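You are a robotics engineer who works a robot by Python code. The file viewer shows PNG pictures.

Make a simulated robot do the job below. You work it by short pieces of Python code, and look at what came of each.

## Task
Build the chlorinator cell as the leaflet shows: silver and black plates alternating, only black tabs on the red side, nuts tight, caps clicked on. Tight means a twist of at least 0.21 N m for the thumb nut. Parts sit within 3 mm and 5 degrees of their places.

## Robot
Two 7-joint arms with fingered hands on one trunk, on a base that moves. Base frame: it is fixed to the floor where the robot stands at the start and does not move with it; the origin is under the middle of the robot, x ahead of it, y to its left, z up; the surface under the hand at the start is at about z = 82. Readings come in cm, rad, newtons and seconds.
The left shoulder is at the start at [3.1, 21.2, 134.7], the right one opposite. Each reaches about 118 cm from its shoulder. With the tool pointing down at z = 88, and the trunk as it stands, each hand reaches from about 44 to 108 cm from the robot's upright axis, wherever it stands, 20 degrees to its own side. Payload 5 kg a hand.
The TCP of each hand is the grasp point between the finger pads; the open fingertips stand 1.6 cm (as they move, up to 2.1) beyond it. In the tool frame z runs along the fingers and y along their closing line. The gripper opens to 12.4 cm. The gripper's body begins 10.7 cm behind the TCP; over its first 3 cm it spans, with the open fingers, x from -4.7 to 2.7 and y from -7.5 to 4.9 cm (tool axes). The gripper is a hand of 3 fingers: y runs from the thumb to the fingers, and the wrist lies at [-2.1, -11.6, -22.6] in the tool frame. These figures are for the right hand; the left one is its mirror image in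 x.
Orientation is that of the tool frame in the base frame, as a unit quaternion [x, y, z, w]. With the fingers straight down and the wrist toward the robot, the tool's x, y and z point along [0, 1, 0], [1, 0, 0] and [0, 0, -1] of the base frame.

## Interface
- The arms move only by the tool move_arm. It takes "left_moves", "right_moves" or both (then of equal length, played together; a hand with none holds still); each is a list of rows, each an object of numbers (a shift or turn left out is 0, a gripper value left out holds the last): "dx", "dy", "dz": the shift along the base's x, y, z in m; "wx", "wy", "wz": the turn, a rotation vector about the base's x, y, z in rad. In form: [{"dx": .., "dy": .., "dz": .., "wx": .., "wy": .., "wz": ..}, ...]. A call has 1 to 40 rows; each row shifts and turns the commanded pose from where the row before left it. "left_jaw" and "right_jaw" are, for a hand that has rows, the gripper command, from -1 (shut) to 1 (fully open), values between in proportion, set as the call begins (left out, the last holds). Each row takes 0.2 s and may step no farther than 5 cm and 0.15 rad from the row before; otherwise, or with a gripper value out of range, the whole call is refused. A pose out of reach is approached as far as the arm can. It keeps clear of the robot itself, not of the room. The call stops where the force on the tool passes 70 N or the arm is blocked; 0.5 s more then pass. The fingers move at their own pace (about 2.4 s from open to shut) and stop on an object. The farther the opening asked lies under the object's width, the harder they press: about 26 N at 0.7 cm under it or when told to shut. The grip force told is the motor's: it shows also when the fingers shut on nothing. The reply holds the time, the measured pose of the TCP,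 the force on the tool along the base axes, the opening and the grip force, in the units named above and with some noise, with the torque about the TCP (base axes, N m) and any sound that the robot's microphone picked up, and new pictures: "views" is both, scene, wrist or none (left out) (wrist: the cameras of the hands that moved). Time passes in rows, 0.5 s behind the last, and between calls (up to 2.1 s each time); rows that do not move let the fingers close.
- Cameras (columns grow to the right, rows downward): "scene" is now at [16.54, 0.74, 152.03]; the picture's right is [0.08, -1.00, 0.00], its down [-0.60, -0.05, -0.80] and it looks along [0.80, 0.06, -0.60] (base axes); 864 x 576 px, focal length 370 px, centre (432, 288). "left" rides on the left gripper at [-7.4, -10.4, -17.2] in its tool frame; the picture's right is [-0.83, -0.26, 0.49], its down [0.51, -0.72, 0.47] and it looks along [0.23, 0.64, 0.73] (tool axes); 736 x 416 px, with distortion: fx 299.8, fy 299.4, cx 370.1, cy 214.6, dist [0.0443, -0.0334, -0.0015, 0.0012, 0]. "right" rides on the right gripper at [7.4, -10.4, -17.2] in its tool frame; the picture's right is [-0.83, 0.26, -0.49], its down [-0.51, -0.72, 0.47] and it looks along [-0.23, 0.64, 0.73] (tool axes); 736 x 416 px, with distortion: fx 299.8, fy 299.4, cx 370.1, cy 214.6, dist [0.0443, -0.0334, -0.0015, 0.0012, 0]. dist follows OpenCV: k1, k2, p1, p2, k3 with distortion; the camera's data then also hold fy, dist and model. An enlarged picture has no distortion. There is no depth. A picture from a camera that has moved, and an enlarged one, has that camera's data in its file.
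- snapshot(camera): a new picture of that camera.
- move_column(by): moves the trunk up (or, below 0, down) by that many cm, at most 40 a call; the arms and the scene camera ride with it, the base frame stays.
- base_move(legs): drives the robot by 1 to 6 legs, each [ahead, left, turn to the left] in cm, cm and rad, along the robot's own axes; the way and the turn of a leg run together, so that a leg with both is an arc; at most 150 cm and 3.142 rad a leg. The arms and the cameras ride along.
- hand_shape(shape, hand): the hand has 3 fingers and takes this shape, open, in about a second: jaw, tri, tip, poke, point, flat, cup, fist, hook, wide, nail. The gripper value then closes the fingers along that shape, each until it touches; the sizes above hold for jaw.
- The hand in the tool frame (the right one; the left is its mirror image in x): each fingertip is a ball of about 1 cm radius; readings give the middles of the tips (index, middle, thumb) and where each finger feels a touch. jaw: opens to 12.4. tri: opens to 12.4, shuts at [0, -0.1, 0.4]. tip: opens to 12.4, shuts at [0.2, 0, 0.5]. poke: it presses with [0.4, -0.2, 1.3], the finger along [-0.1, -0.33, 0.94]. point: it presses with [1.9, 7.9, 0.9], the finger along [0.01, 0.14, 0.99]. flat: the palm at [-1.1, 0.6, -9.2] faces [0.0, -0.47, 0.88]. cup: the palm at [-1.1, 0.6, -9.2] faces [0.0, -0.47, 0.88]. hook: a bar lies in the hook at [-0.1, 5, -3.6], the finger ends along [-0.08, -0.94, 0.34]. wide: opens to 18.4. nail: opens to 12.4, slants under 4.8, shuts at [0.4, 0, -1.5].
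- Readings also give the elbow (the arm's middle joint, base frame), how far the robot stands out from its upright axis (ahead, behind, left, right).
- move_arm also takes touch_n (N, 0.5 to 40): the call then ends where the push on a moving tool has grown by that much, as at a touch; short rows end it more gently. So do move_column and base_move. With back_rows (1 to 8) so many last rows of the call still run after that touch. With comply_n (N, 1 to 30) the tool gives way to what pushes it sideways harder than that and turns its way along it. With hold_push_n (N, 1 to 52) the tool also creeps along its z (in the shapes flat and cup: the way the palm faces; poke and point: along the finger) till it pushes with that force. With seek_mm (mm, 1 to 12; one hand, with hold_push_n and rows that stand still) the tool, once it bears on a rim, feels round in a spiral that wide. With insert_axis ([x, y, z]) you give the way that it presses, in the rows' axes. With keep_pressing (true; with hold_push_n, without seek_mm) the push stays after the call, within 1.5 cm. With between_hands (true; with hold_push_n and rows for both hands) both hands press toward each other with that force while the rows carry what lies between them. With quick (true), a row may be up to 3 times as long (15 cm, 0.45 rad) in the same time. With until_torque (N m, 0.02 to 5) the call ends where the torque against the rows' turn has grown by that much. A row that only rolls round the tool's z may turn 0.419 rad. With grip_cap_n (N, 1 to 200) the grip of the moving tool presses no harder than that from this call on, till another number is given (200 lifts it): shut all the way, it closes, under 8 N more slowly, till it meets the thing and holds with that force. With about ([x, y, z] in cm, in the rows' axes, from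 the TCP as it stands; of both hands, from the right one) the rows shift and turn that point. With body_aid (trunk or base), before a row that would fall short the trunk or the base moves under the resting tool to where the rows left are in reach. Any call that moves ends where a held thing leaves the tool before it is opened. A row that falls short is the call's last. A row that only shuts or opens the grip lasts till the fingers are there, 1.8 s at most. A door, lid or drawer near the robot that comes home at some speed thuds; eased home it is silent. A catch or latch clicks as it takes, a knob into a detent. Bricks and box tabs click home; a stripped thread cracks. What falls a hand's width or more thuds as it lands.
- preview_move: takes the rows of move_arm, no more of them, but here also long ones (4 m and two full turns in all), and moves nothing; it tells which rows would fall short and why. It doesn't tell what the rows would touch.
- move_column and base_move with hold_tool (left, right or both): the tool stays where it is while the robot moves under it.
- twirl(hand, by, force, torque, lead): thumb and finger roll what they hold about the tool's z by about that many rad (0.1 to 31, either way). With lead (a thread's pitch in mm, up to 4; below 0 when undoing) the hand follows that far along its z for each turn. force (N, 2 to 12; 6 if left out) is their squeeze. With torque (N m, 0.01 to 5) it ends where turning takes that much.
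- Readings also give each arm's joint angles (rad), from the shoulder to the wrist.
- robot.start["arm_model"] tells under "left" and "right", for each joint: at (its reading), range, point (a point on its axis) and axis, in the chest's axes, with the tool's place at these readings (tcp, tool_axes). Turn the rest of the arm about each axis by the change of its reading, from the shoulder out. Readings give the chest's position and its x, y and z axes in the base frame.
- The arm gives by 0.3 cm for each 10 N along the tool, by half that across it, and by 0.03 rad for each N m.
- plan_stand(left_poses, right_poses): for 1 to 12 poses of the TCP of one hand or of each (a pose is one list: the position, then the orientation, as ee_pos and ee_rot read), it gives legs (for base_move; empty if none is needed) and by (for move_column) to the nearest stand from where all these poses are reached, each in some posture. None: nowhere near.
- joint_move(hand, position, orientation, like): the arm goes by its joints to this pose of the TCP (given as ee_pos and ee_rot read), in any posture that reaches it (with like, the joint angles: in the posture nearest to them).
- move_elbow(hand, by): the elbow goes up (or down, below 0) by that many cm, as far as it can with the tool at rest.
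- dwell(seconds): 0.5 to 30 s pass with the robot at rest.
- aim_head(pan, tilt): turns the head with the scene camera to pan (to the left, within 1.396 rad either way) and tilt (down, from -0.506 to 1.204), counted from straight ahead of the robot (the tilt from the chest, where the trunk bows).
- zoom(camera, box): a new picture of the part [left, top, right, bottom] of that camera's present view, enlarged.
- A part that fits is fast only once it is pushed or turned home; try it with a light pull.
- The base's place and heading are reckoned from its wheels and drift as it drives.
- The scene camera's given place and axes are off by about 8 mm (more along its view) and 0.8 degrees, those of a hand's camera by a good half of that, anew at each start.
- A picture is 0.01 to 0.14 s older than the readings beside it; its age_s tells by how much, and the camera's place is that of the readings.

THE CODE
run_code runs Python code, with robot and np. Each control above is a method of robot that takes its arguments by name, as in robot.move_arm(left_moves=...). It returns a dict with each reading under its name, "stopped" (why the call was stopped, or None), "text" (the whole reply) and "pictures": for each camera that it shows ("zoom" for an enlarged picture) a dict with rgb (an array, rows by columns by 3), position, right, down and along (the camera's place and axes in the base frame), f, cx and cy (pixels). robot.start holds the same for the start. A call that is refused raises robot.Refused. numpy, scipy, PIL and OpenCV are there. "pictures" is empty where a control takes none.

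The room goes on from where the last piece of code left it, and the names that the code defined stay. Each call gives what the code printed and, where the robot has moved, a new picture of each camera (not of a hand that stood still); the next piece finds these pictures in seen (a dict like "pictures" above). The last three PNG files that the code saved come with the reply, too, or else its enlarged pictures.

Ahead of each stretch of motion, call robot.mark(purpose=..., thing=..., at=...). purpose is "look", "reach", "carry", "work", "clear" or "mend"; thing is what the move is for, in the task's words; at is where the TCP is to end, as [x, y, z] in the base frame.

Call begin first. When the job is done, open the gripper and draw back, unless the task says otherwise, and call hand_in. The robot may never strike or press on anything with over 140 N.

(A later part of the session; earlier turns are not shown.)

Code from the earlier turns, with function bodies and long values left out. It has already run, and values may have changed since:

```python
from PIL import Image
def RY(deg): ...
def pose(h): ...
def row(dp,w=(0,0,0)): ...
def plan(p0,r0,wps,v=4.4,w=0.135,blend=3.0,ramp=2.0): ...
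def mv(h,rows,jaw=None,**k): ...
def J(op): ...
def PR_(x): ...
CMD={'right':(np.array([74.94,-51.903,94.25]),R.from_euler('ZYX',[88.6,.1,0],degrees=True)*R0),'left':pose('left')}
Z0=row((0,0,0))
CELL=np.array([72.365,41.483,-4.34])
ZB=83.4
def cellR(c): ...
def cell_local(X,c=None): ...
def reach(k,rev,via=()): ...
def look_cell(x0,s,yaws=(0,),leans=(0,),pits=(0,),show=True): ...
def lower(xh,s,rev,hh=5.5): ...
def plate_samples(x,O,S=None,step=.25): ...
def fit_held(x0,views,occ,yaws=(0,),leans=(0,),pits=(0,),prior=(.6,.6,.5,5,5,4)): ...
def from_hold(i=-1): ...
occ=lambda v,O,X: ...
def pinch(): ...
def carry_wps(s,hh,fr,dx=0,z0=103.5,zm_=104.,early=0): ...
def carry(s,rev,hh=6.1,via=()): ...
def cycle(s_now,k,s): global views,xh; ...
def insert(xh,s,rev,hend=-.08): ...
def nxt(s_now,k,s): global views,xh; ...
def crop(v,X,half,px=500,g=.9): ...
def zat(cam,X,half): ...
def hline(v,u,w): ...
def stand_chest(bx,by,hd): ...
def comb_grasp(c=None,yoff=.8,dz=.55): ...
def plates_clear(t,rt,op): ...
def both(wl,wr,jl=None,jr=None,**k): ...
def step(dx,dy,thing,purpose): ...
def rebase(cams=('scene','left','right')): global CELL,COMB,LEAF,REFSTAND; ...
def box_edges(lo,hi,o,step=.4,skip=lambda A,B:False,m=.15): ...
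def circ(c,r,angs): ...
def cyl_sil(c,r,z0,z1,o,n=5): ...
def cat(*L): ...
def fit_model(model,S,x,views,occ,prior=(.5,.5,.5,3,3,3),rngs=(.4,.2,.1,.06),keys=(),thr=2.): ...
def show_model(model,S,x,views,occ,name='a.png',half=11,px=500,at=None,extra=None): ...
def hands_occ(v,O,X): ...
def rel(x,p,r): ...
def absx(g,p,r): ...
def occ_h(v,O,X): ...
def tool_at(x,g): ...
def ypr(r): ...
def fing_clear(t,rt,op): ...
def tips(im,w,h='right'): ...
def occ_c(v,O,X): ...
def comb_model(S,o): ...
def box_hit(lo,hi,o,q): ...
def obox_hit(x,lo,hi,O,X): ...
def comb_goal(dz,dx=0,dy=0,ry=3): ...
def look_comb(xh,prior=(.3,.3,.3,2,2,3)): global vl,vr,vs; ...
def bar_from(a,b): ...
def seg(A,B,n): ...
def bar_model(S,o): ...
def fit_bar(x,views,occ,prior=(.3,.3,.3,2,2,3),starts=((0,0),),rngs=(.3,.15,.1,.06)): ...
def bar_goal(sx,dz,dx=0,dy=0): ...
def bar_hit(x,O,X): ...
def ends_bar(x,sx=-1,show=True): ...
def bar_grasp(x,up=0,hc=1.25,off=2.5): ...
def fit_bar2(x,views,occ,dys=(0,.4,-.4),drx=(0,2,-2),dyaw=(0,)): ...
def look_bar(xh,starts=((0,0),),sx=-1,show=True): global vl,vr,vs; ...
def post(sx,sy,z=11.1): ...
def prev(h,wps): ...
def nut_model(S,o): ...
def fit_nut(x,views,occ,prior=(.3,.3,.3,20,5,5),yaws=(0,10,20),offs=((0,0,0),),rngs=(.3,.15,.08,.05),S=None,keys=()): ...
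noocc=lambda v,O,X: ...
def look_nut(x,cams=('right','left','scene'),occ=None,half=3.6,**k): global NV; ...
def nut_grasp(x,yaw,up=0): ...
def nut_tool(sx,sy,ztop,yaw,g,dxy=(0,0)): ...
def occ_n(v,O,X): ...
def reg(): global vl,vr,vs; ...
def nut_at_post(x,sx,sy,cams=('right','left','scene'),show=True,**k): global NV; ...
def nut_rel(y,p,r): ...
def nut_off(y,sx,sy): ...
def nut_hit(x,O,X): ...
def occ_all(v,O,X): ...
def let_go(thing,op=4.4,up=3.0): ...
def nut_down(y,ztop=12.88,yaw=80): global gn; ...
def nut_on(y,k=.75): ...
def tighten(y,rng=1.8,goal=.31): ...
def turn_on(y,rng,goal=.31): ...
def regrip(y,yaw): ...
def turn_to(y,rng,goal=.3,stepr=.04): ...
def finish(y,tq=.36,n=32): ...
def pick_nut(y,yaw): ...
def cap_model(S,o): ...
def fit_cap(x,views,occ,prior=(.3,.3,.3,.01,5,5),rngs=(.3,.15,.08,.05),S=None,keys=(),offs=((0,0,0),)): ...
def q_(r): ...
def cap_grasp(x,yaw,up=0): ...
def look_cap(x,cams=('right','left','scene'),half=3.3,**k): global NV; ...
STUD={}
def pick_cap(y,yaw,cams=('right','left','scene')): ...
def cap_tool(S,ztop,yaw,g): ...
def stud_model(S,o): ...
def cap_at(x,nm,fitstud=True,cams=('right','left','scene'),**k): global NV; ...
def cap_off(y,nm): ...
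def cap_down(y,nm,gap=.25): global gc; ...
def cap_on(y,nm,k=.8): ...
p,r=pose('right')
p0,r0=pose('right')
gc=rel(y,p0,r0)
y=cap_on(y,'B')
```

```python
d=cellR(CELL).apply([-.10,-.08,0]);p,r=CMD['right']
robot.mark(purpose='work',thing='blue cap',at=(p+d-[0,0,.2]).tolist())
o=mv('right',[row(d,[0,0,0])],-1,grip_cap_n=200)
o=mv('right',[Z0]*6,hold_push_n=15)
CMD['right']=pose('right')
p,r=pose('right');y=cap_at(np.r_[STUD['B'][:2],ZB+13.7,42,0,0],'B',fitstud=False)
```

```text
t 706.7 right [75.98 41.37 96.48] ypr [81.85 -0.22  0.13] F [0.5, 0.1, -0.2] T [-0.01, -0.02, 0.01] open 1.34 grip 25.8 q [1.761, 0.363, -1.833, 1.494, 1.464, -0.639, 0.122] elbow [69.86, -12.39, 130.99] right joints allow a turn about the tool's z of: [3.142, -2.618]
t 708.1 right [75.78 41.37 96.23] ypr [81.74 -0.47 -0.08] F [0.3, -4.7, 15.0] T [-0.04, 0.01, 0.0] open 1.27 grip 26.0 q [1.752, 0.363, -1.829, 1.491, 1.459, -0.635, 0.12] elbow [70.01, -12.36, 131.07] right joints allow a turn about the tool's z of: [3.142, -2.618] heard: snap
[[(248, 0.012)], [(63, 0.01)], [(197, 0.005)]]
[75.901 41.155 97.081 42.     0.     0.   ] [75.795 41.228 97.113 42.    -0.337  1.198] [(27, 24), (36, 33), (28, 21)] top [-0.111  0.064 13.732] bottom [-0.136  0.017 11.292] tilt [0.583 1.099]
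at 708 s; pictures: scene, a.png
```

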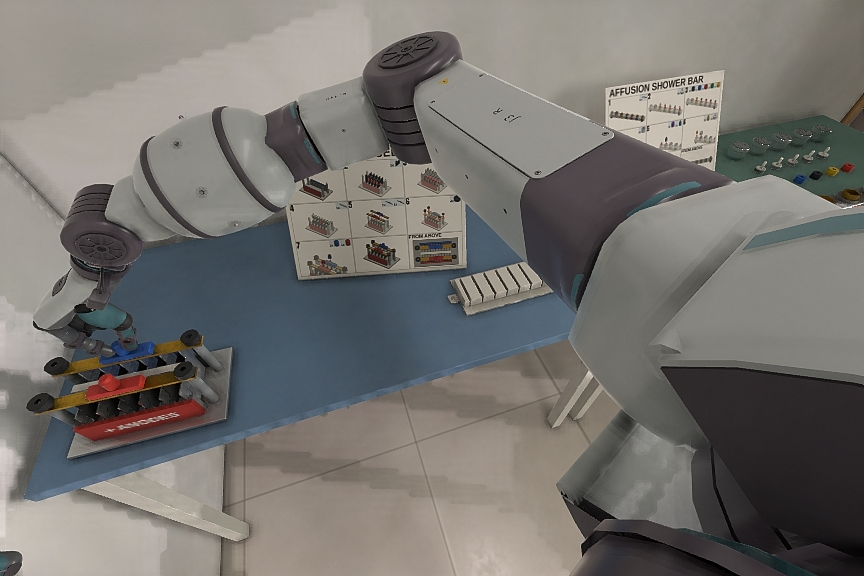

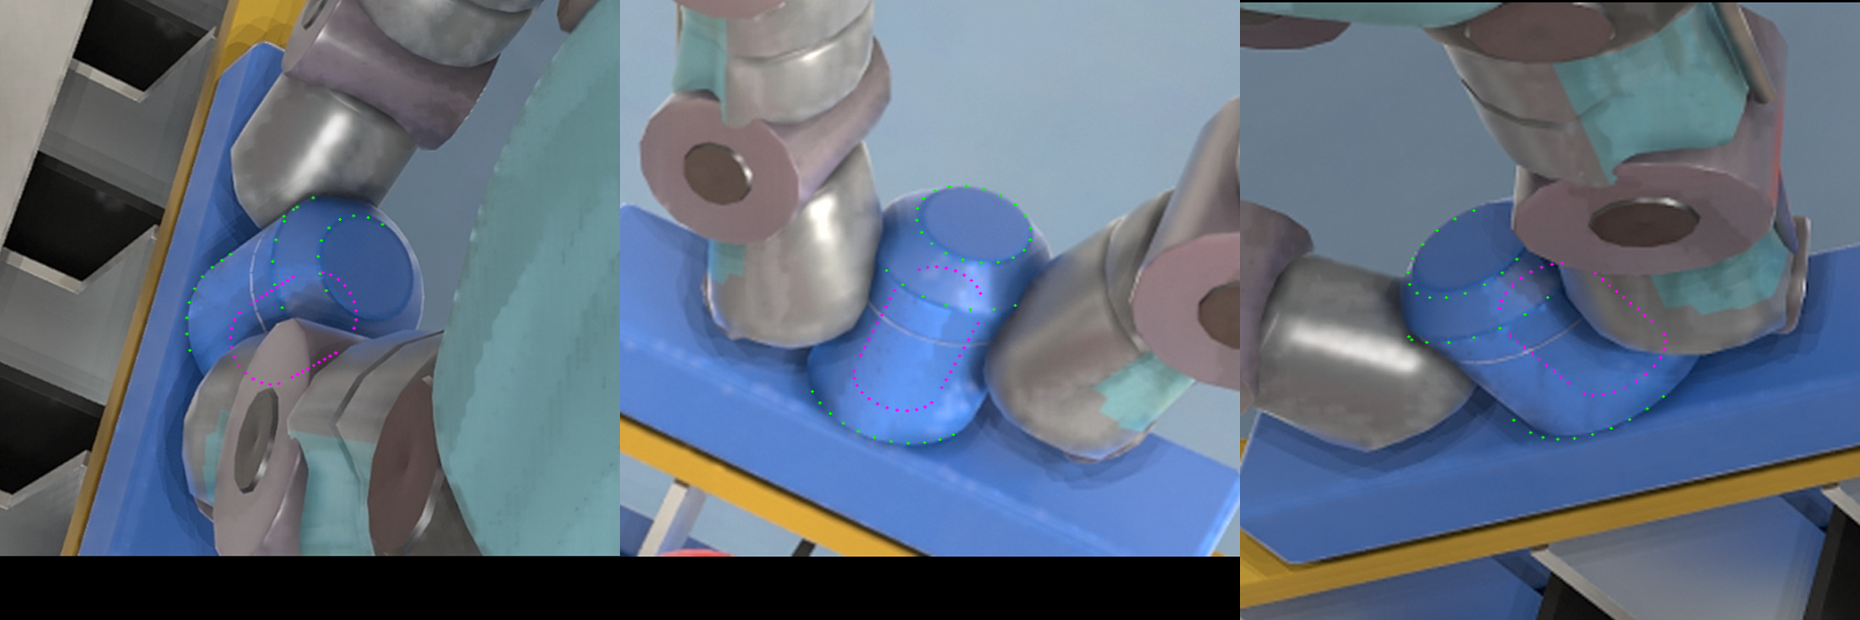

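```python
p,r=pose('right');end=np.array([68.,18.,111.]);re=RY(62)
w=[(p+[0,0,.15]+[0,0,6.5],r,3.0),(end,re)]
CMD['right']=(p,r);print(prev('right',w))
robot.mark(purpose='clear',thing='blue cap',at=end.tolist())
rows=[row([0,0,.15],[0,0,0]),Z0]+plan(p+[0,0,.15],r,w,v=3.2,ramp=2)
o=mv('right',rows,1.0);CMD['right']=pose('right')
```

```text
every row is in reach
t 711.3 right [ 67.96  17.88 110.48] ypr [62.23  0.    0.  ] F [-0.3, 0.4, 0.2] T [0.04, -0.02, 0.04] open 11.7 grip 0.0 q [2.0, 0.892, -1.831, 2.213, 1.157, -0.895, 0.766] elbow [64.98, -36.85, 140.34] right joints allow a turn about the tool's z of: [2.269, -3.665]
at 711 s; pictures: scene, right
```

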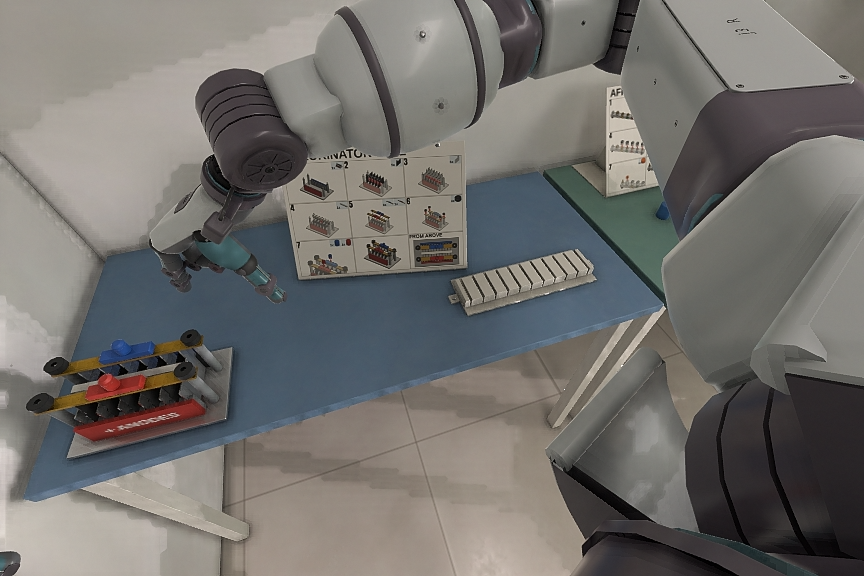

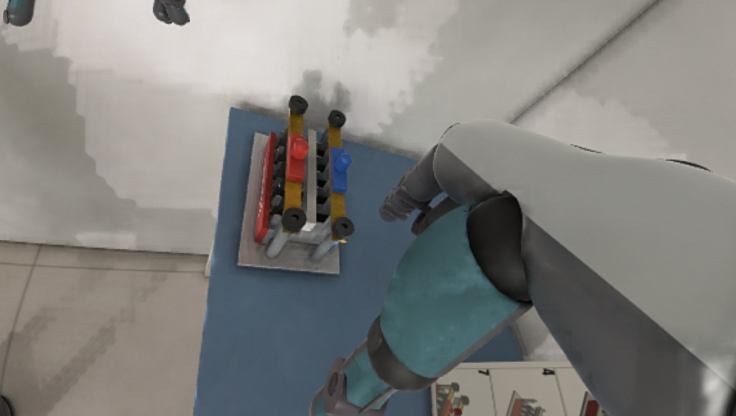

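```python
U=reg()
for nm in 'RB':
    NV=[]
    for c in ('right','left','scene'):
        v=zat(c,STUD[nm],6);v['dv']=U[c]['dv'].copy();NV.append(v)
    yy,q=fit_cap(np.r_[STUD[nm][:2],ZB+13.7,0,0,0],NV,occ_n);ax=PR_(yy).apply([0,0,1])
    print(nm,q,'top',cell_local(yy[:3]),'stud',cell_local(STUD[nm]),'tilt',np.degrees(cellR(CELL).inv().apply(ax)[:2]))
def zi(cam,box,w=900):
    im=Image.fromarray(robot.zoom(camera=cam,box=box)['pictures']['zoom']['rgb'].astype(np.uint8));return im.resize((w,int(im.height*w/im.width)),Image.LANCZOS)
def tile(ims,name):
    H=max(i.height for i in ims);M=Image.new('RGB',(sum(i.width for i in ims),H));x=0
    for i in ims: M.paste(i,(x,0));x+=i.width
    M.save(name)
tile([zi('left',[360,85,630,300]),zi('scene',[15,315,245,470])],'a.png')
tile([zi('right',[190,85,420,280]),zi('scene',[285,140,475,285])],'b.png')
tile([zi('scene',[350,228,470,278]),zi('scene',[440,240,610,325])],'c.png')
```

```text
[[(248, 0.013)], [(195, 0.064)], [(196, 0.006)]]
R [(68, 65), (68, 64), (67, 65)] top [-3.321  0.089 13.733] stud [-3.296  0.086 12.66 ] tilt [0.205 0.071]
B [(65, 43), (68, 63), (68, 66)] top [ 3.423 -0.053 13.716] stud [ 3.442 -0.038 12.608] tilt [ 0.513 -0.02 ]
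at 720 s; pictures: a.png, b.png, c.png
```

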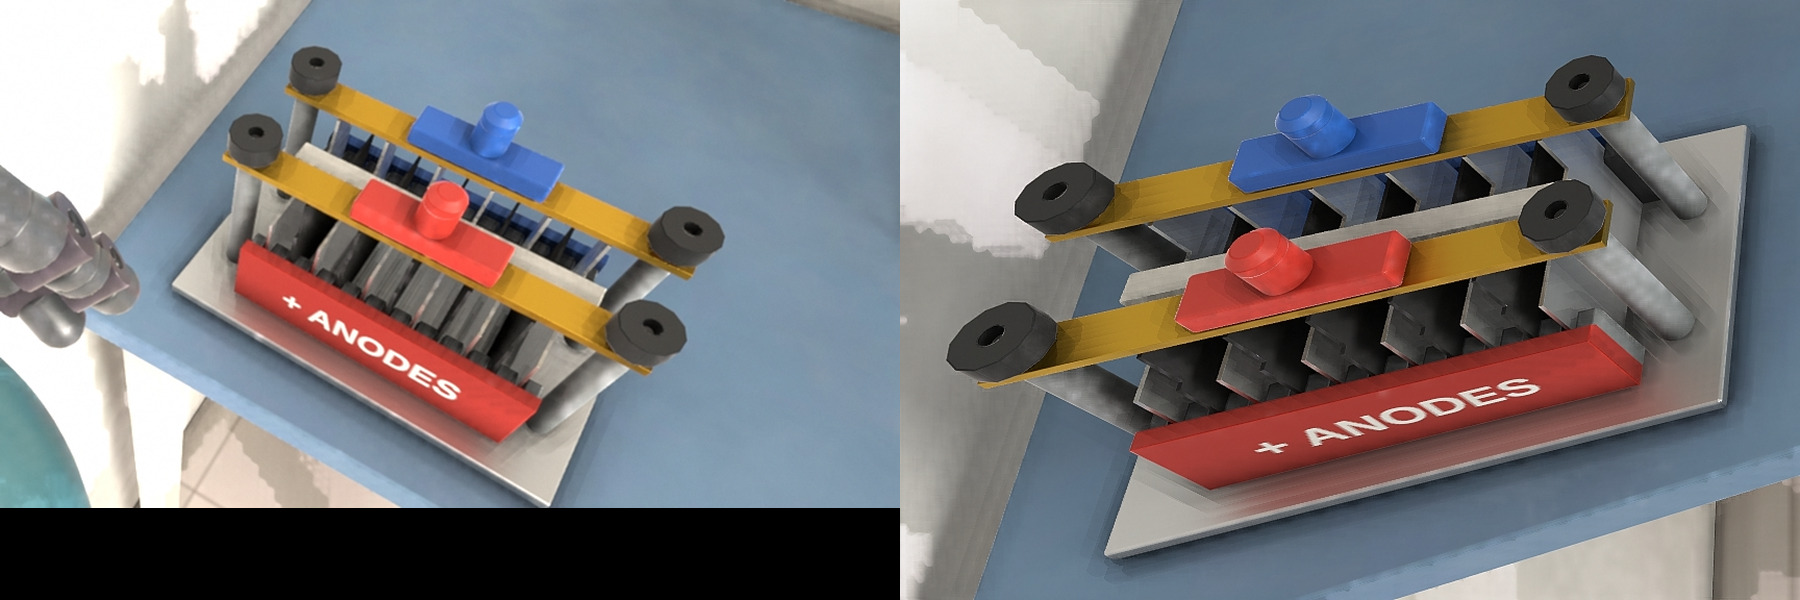

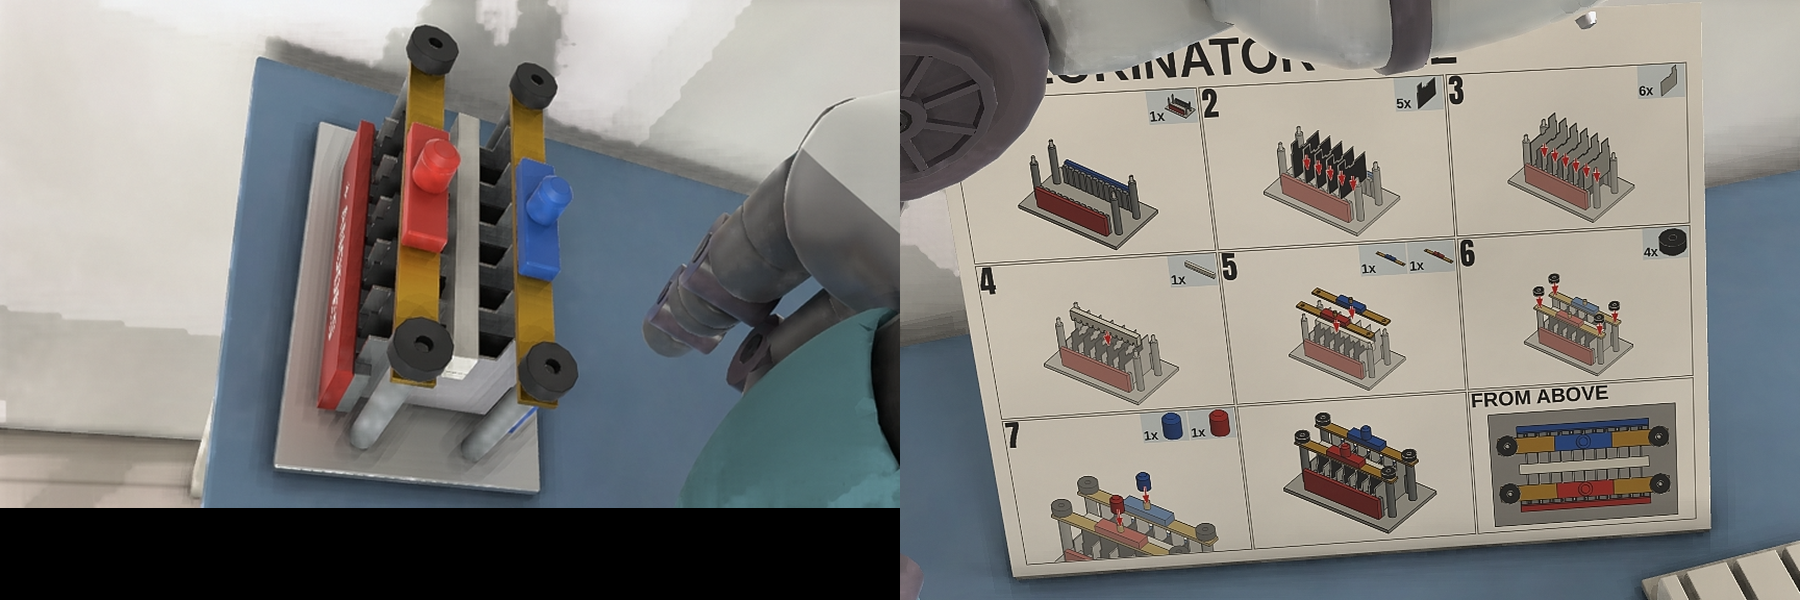

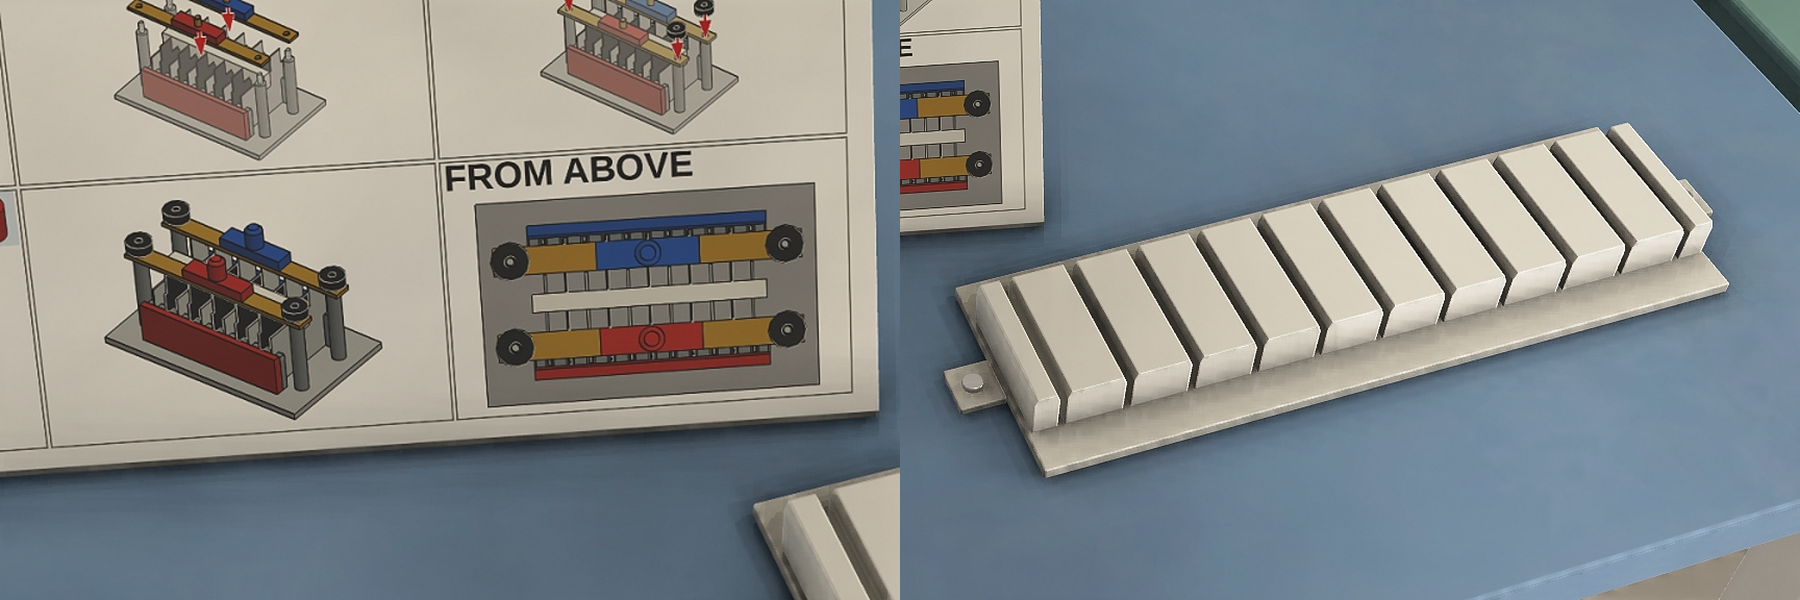

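Request:
hand_in()

```text
Handed in.
```

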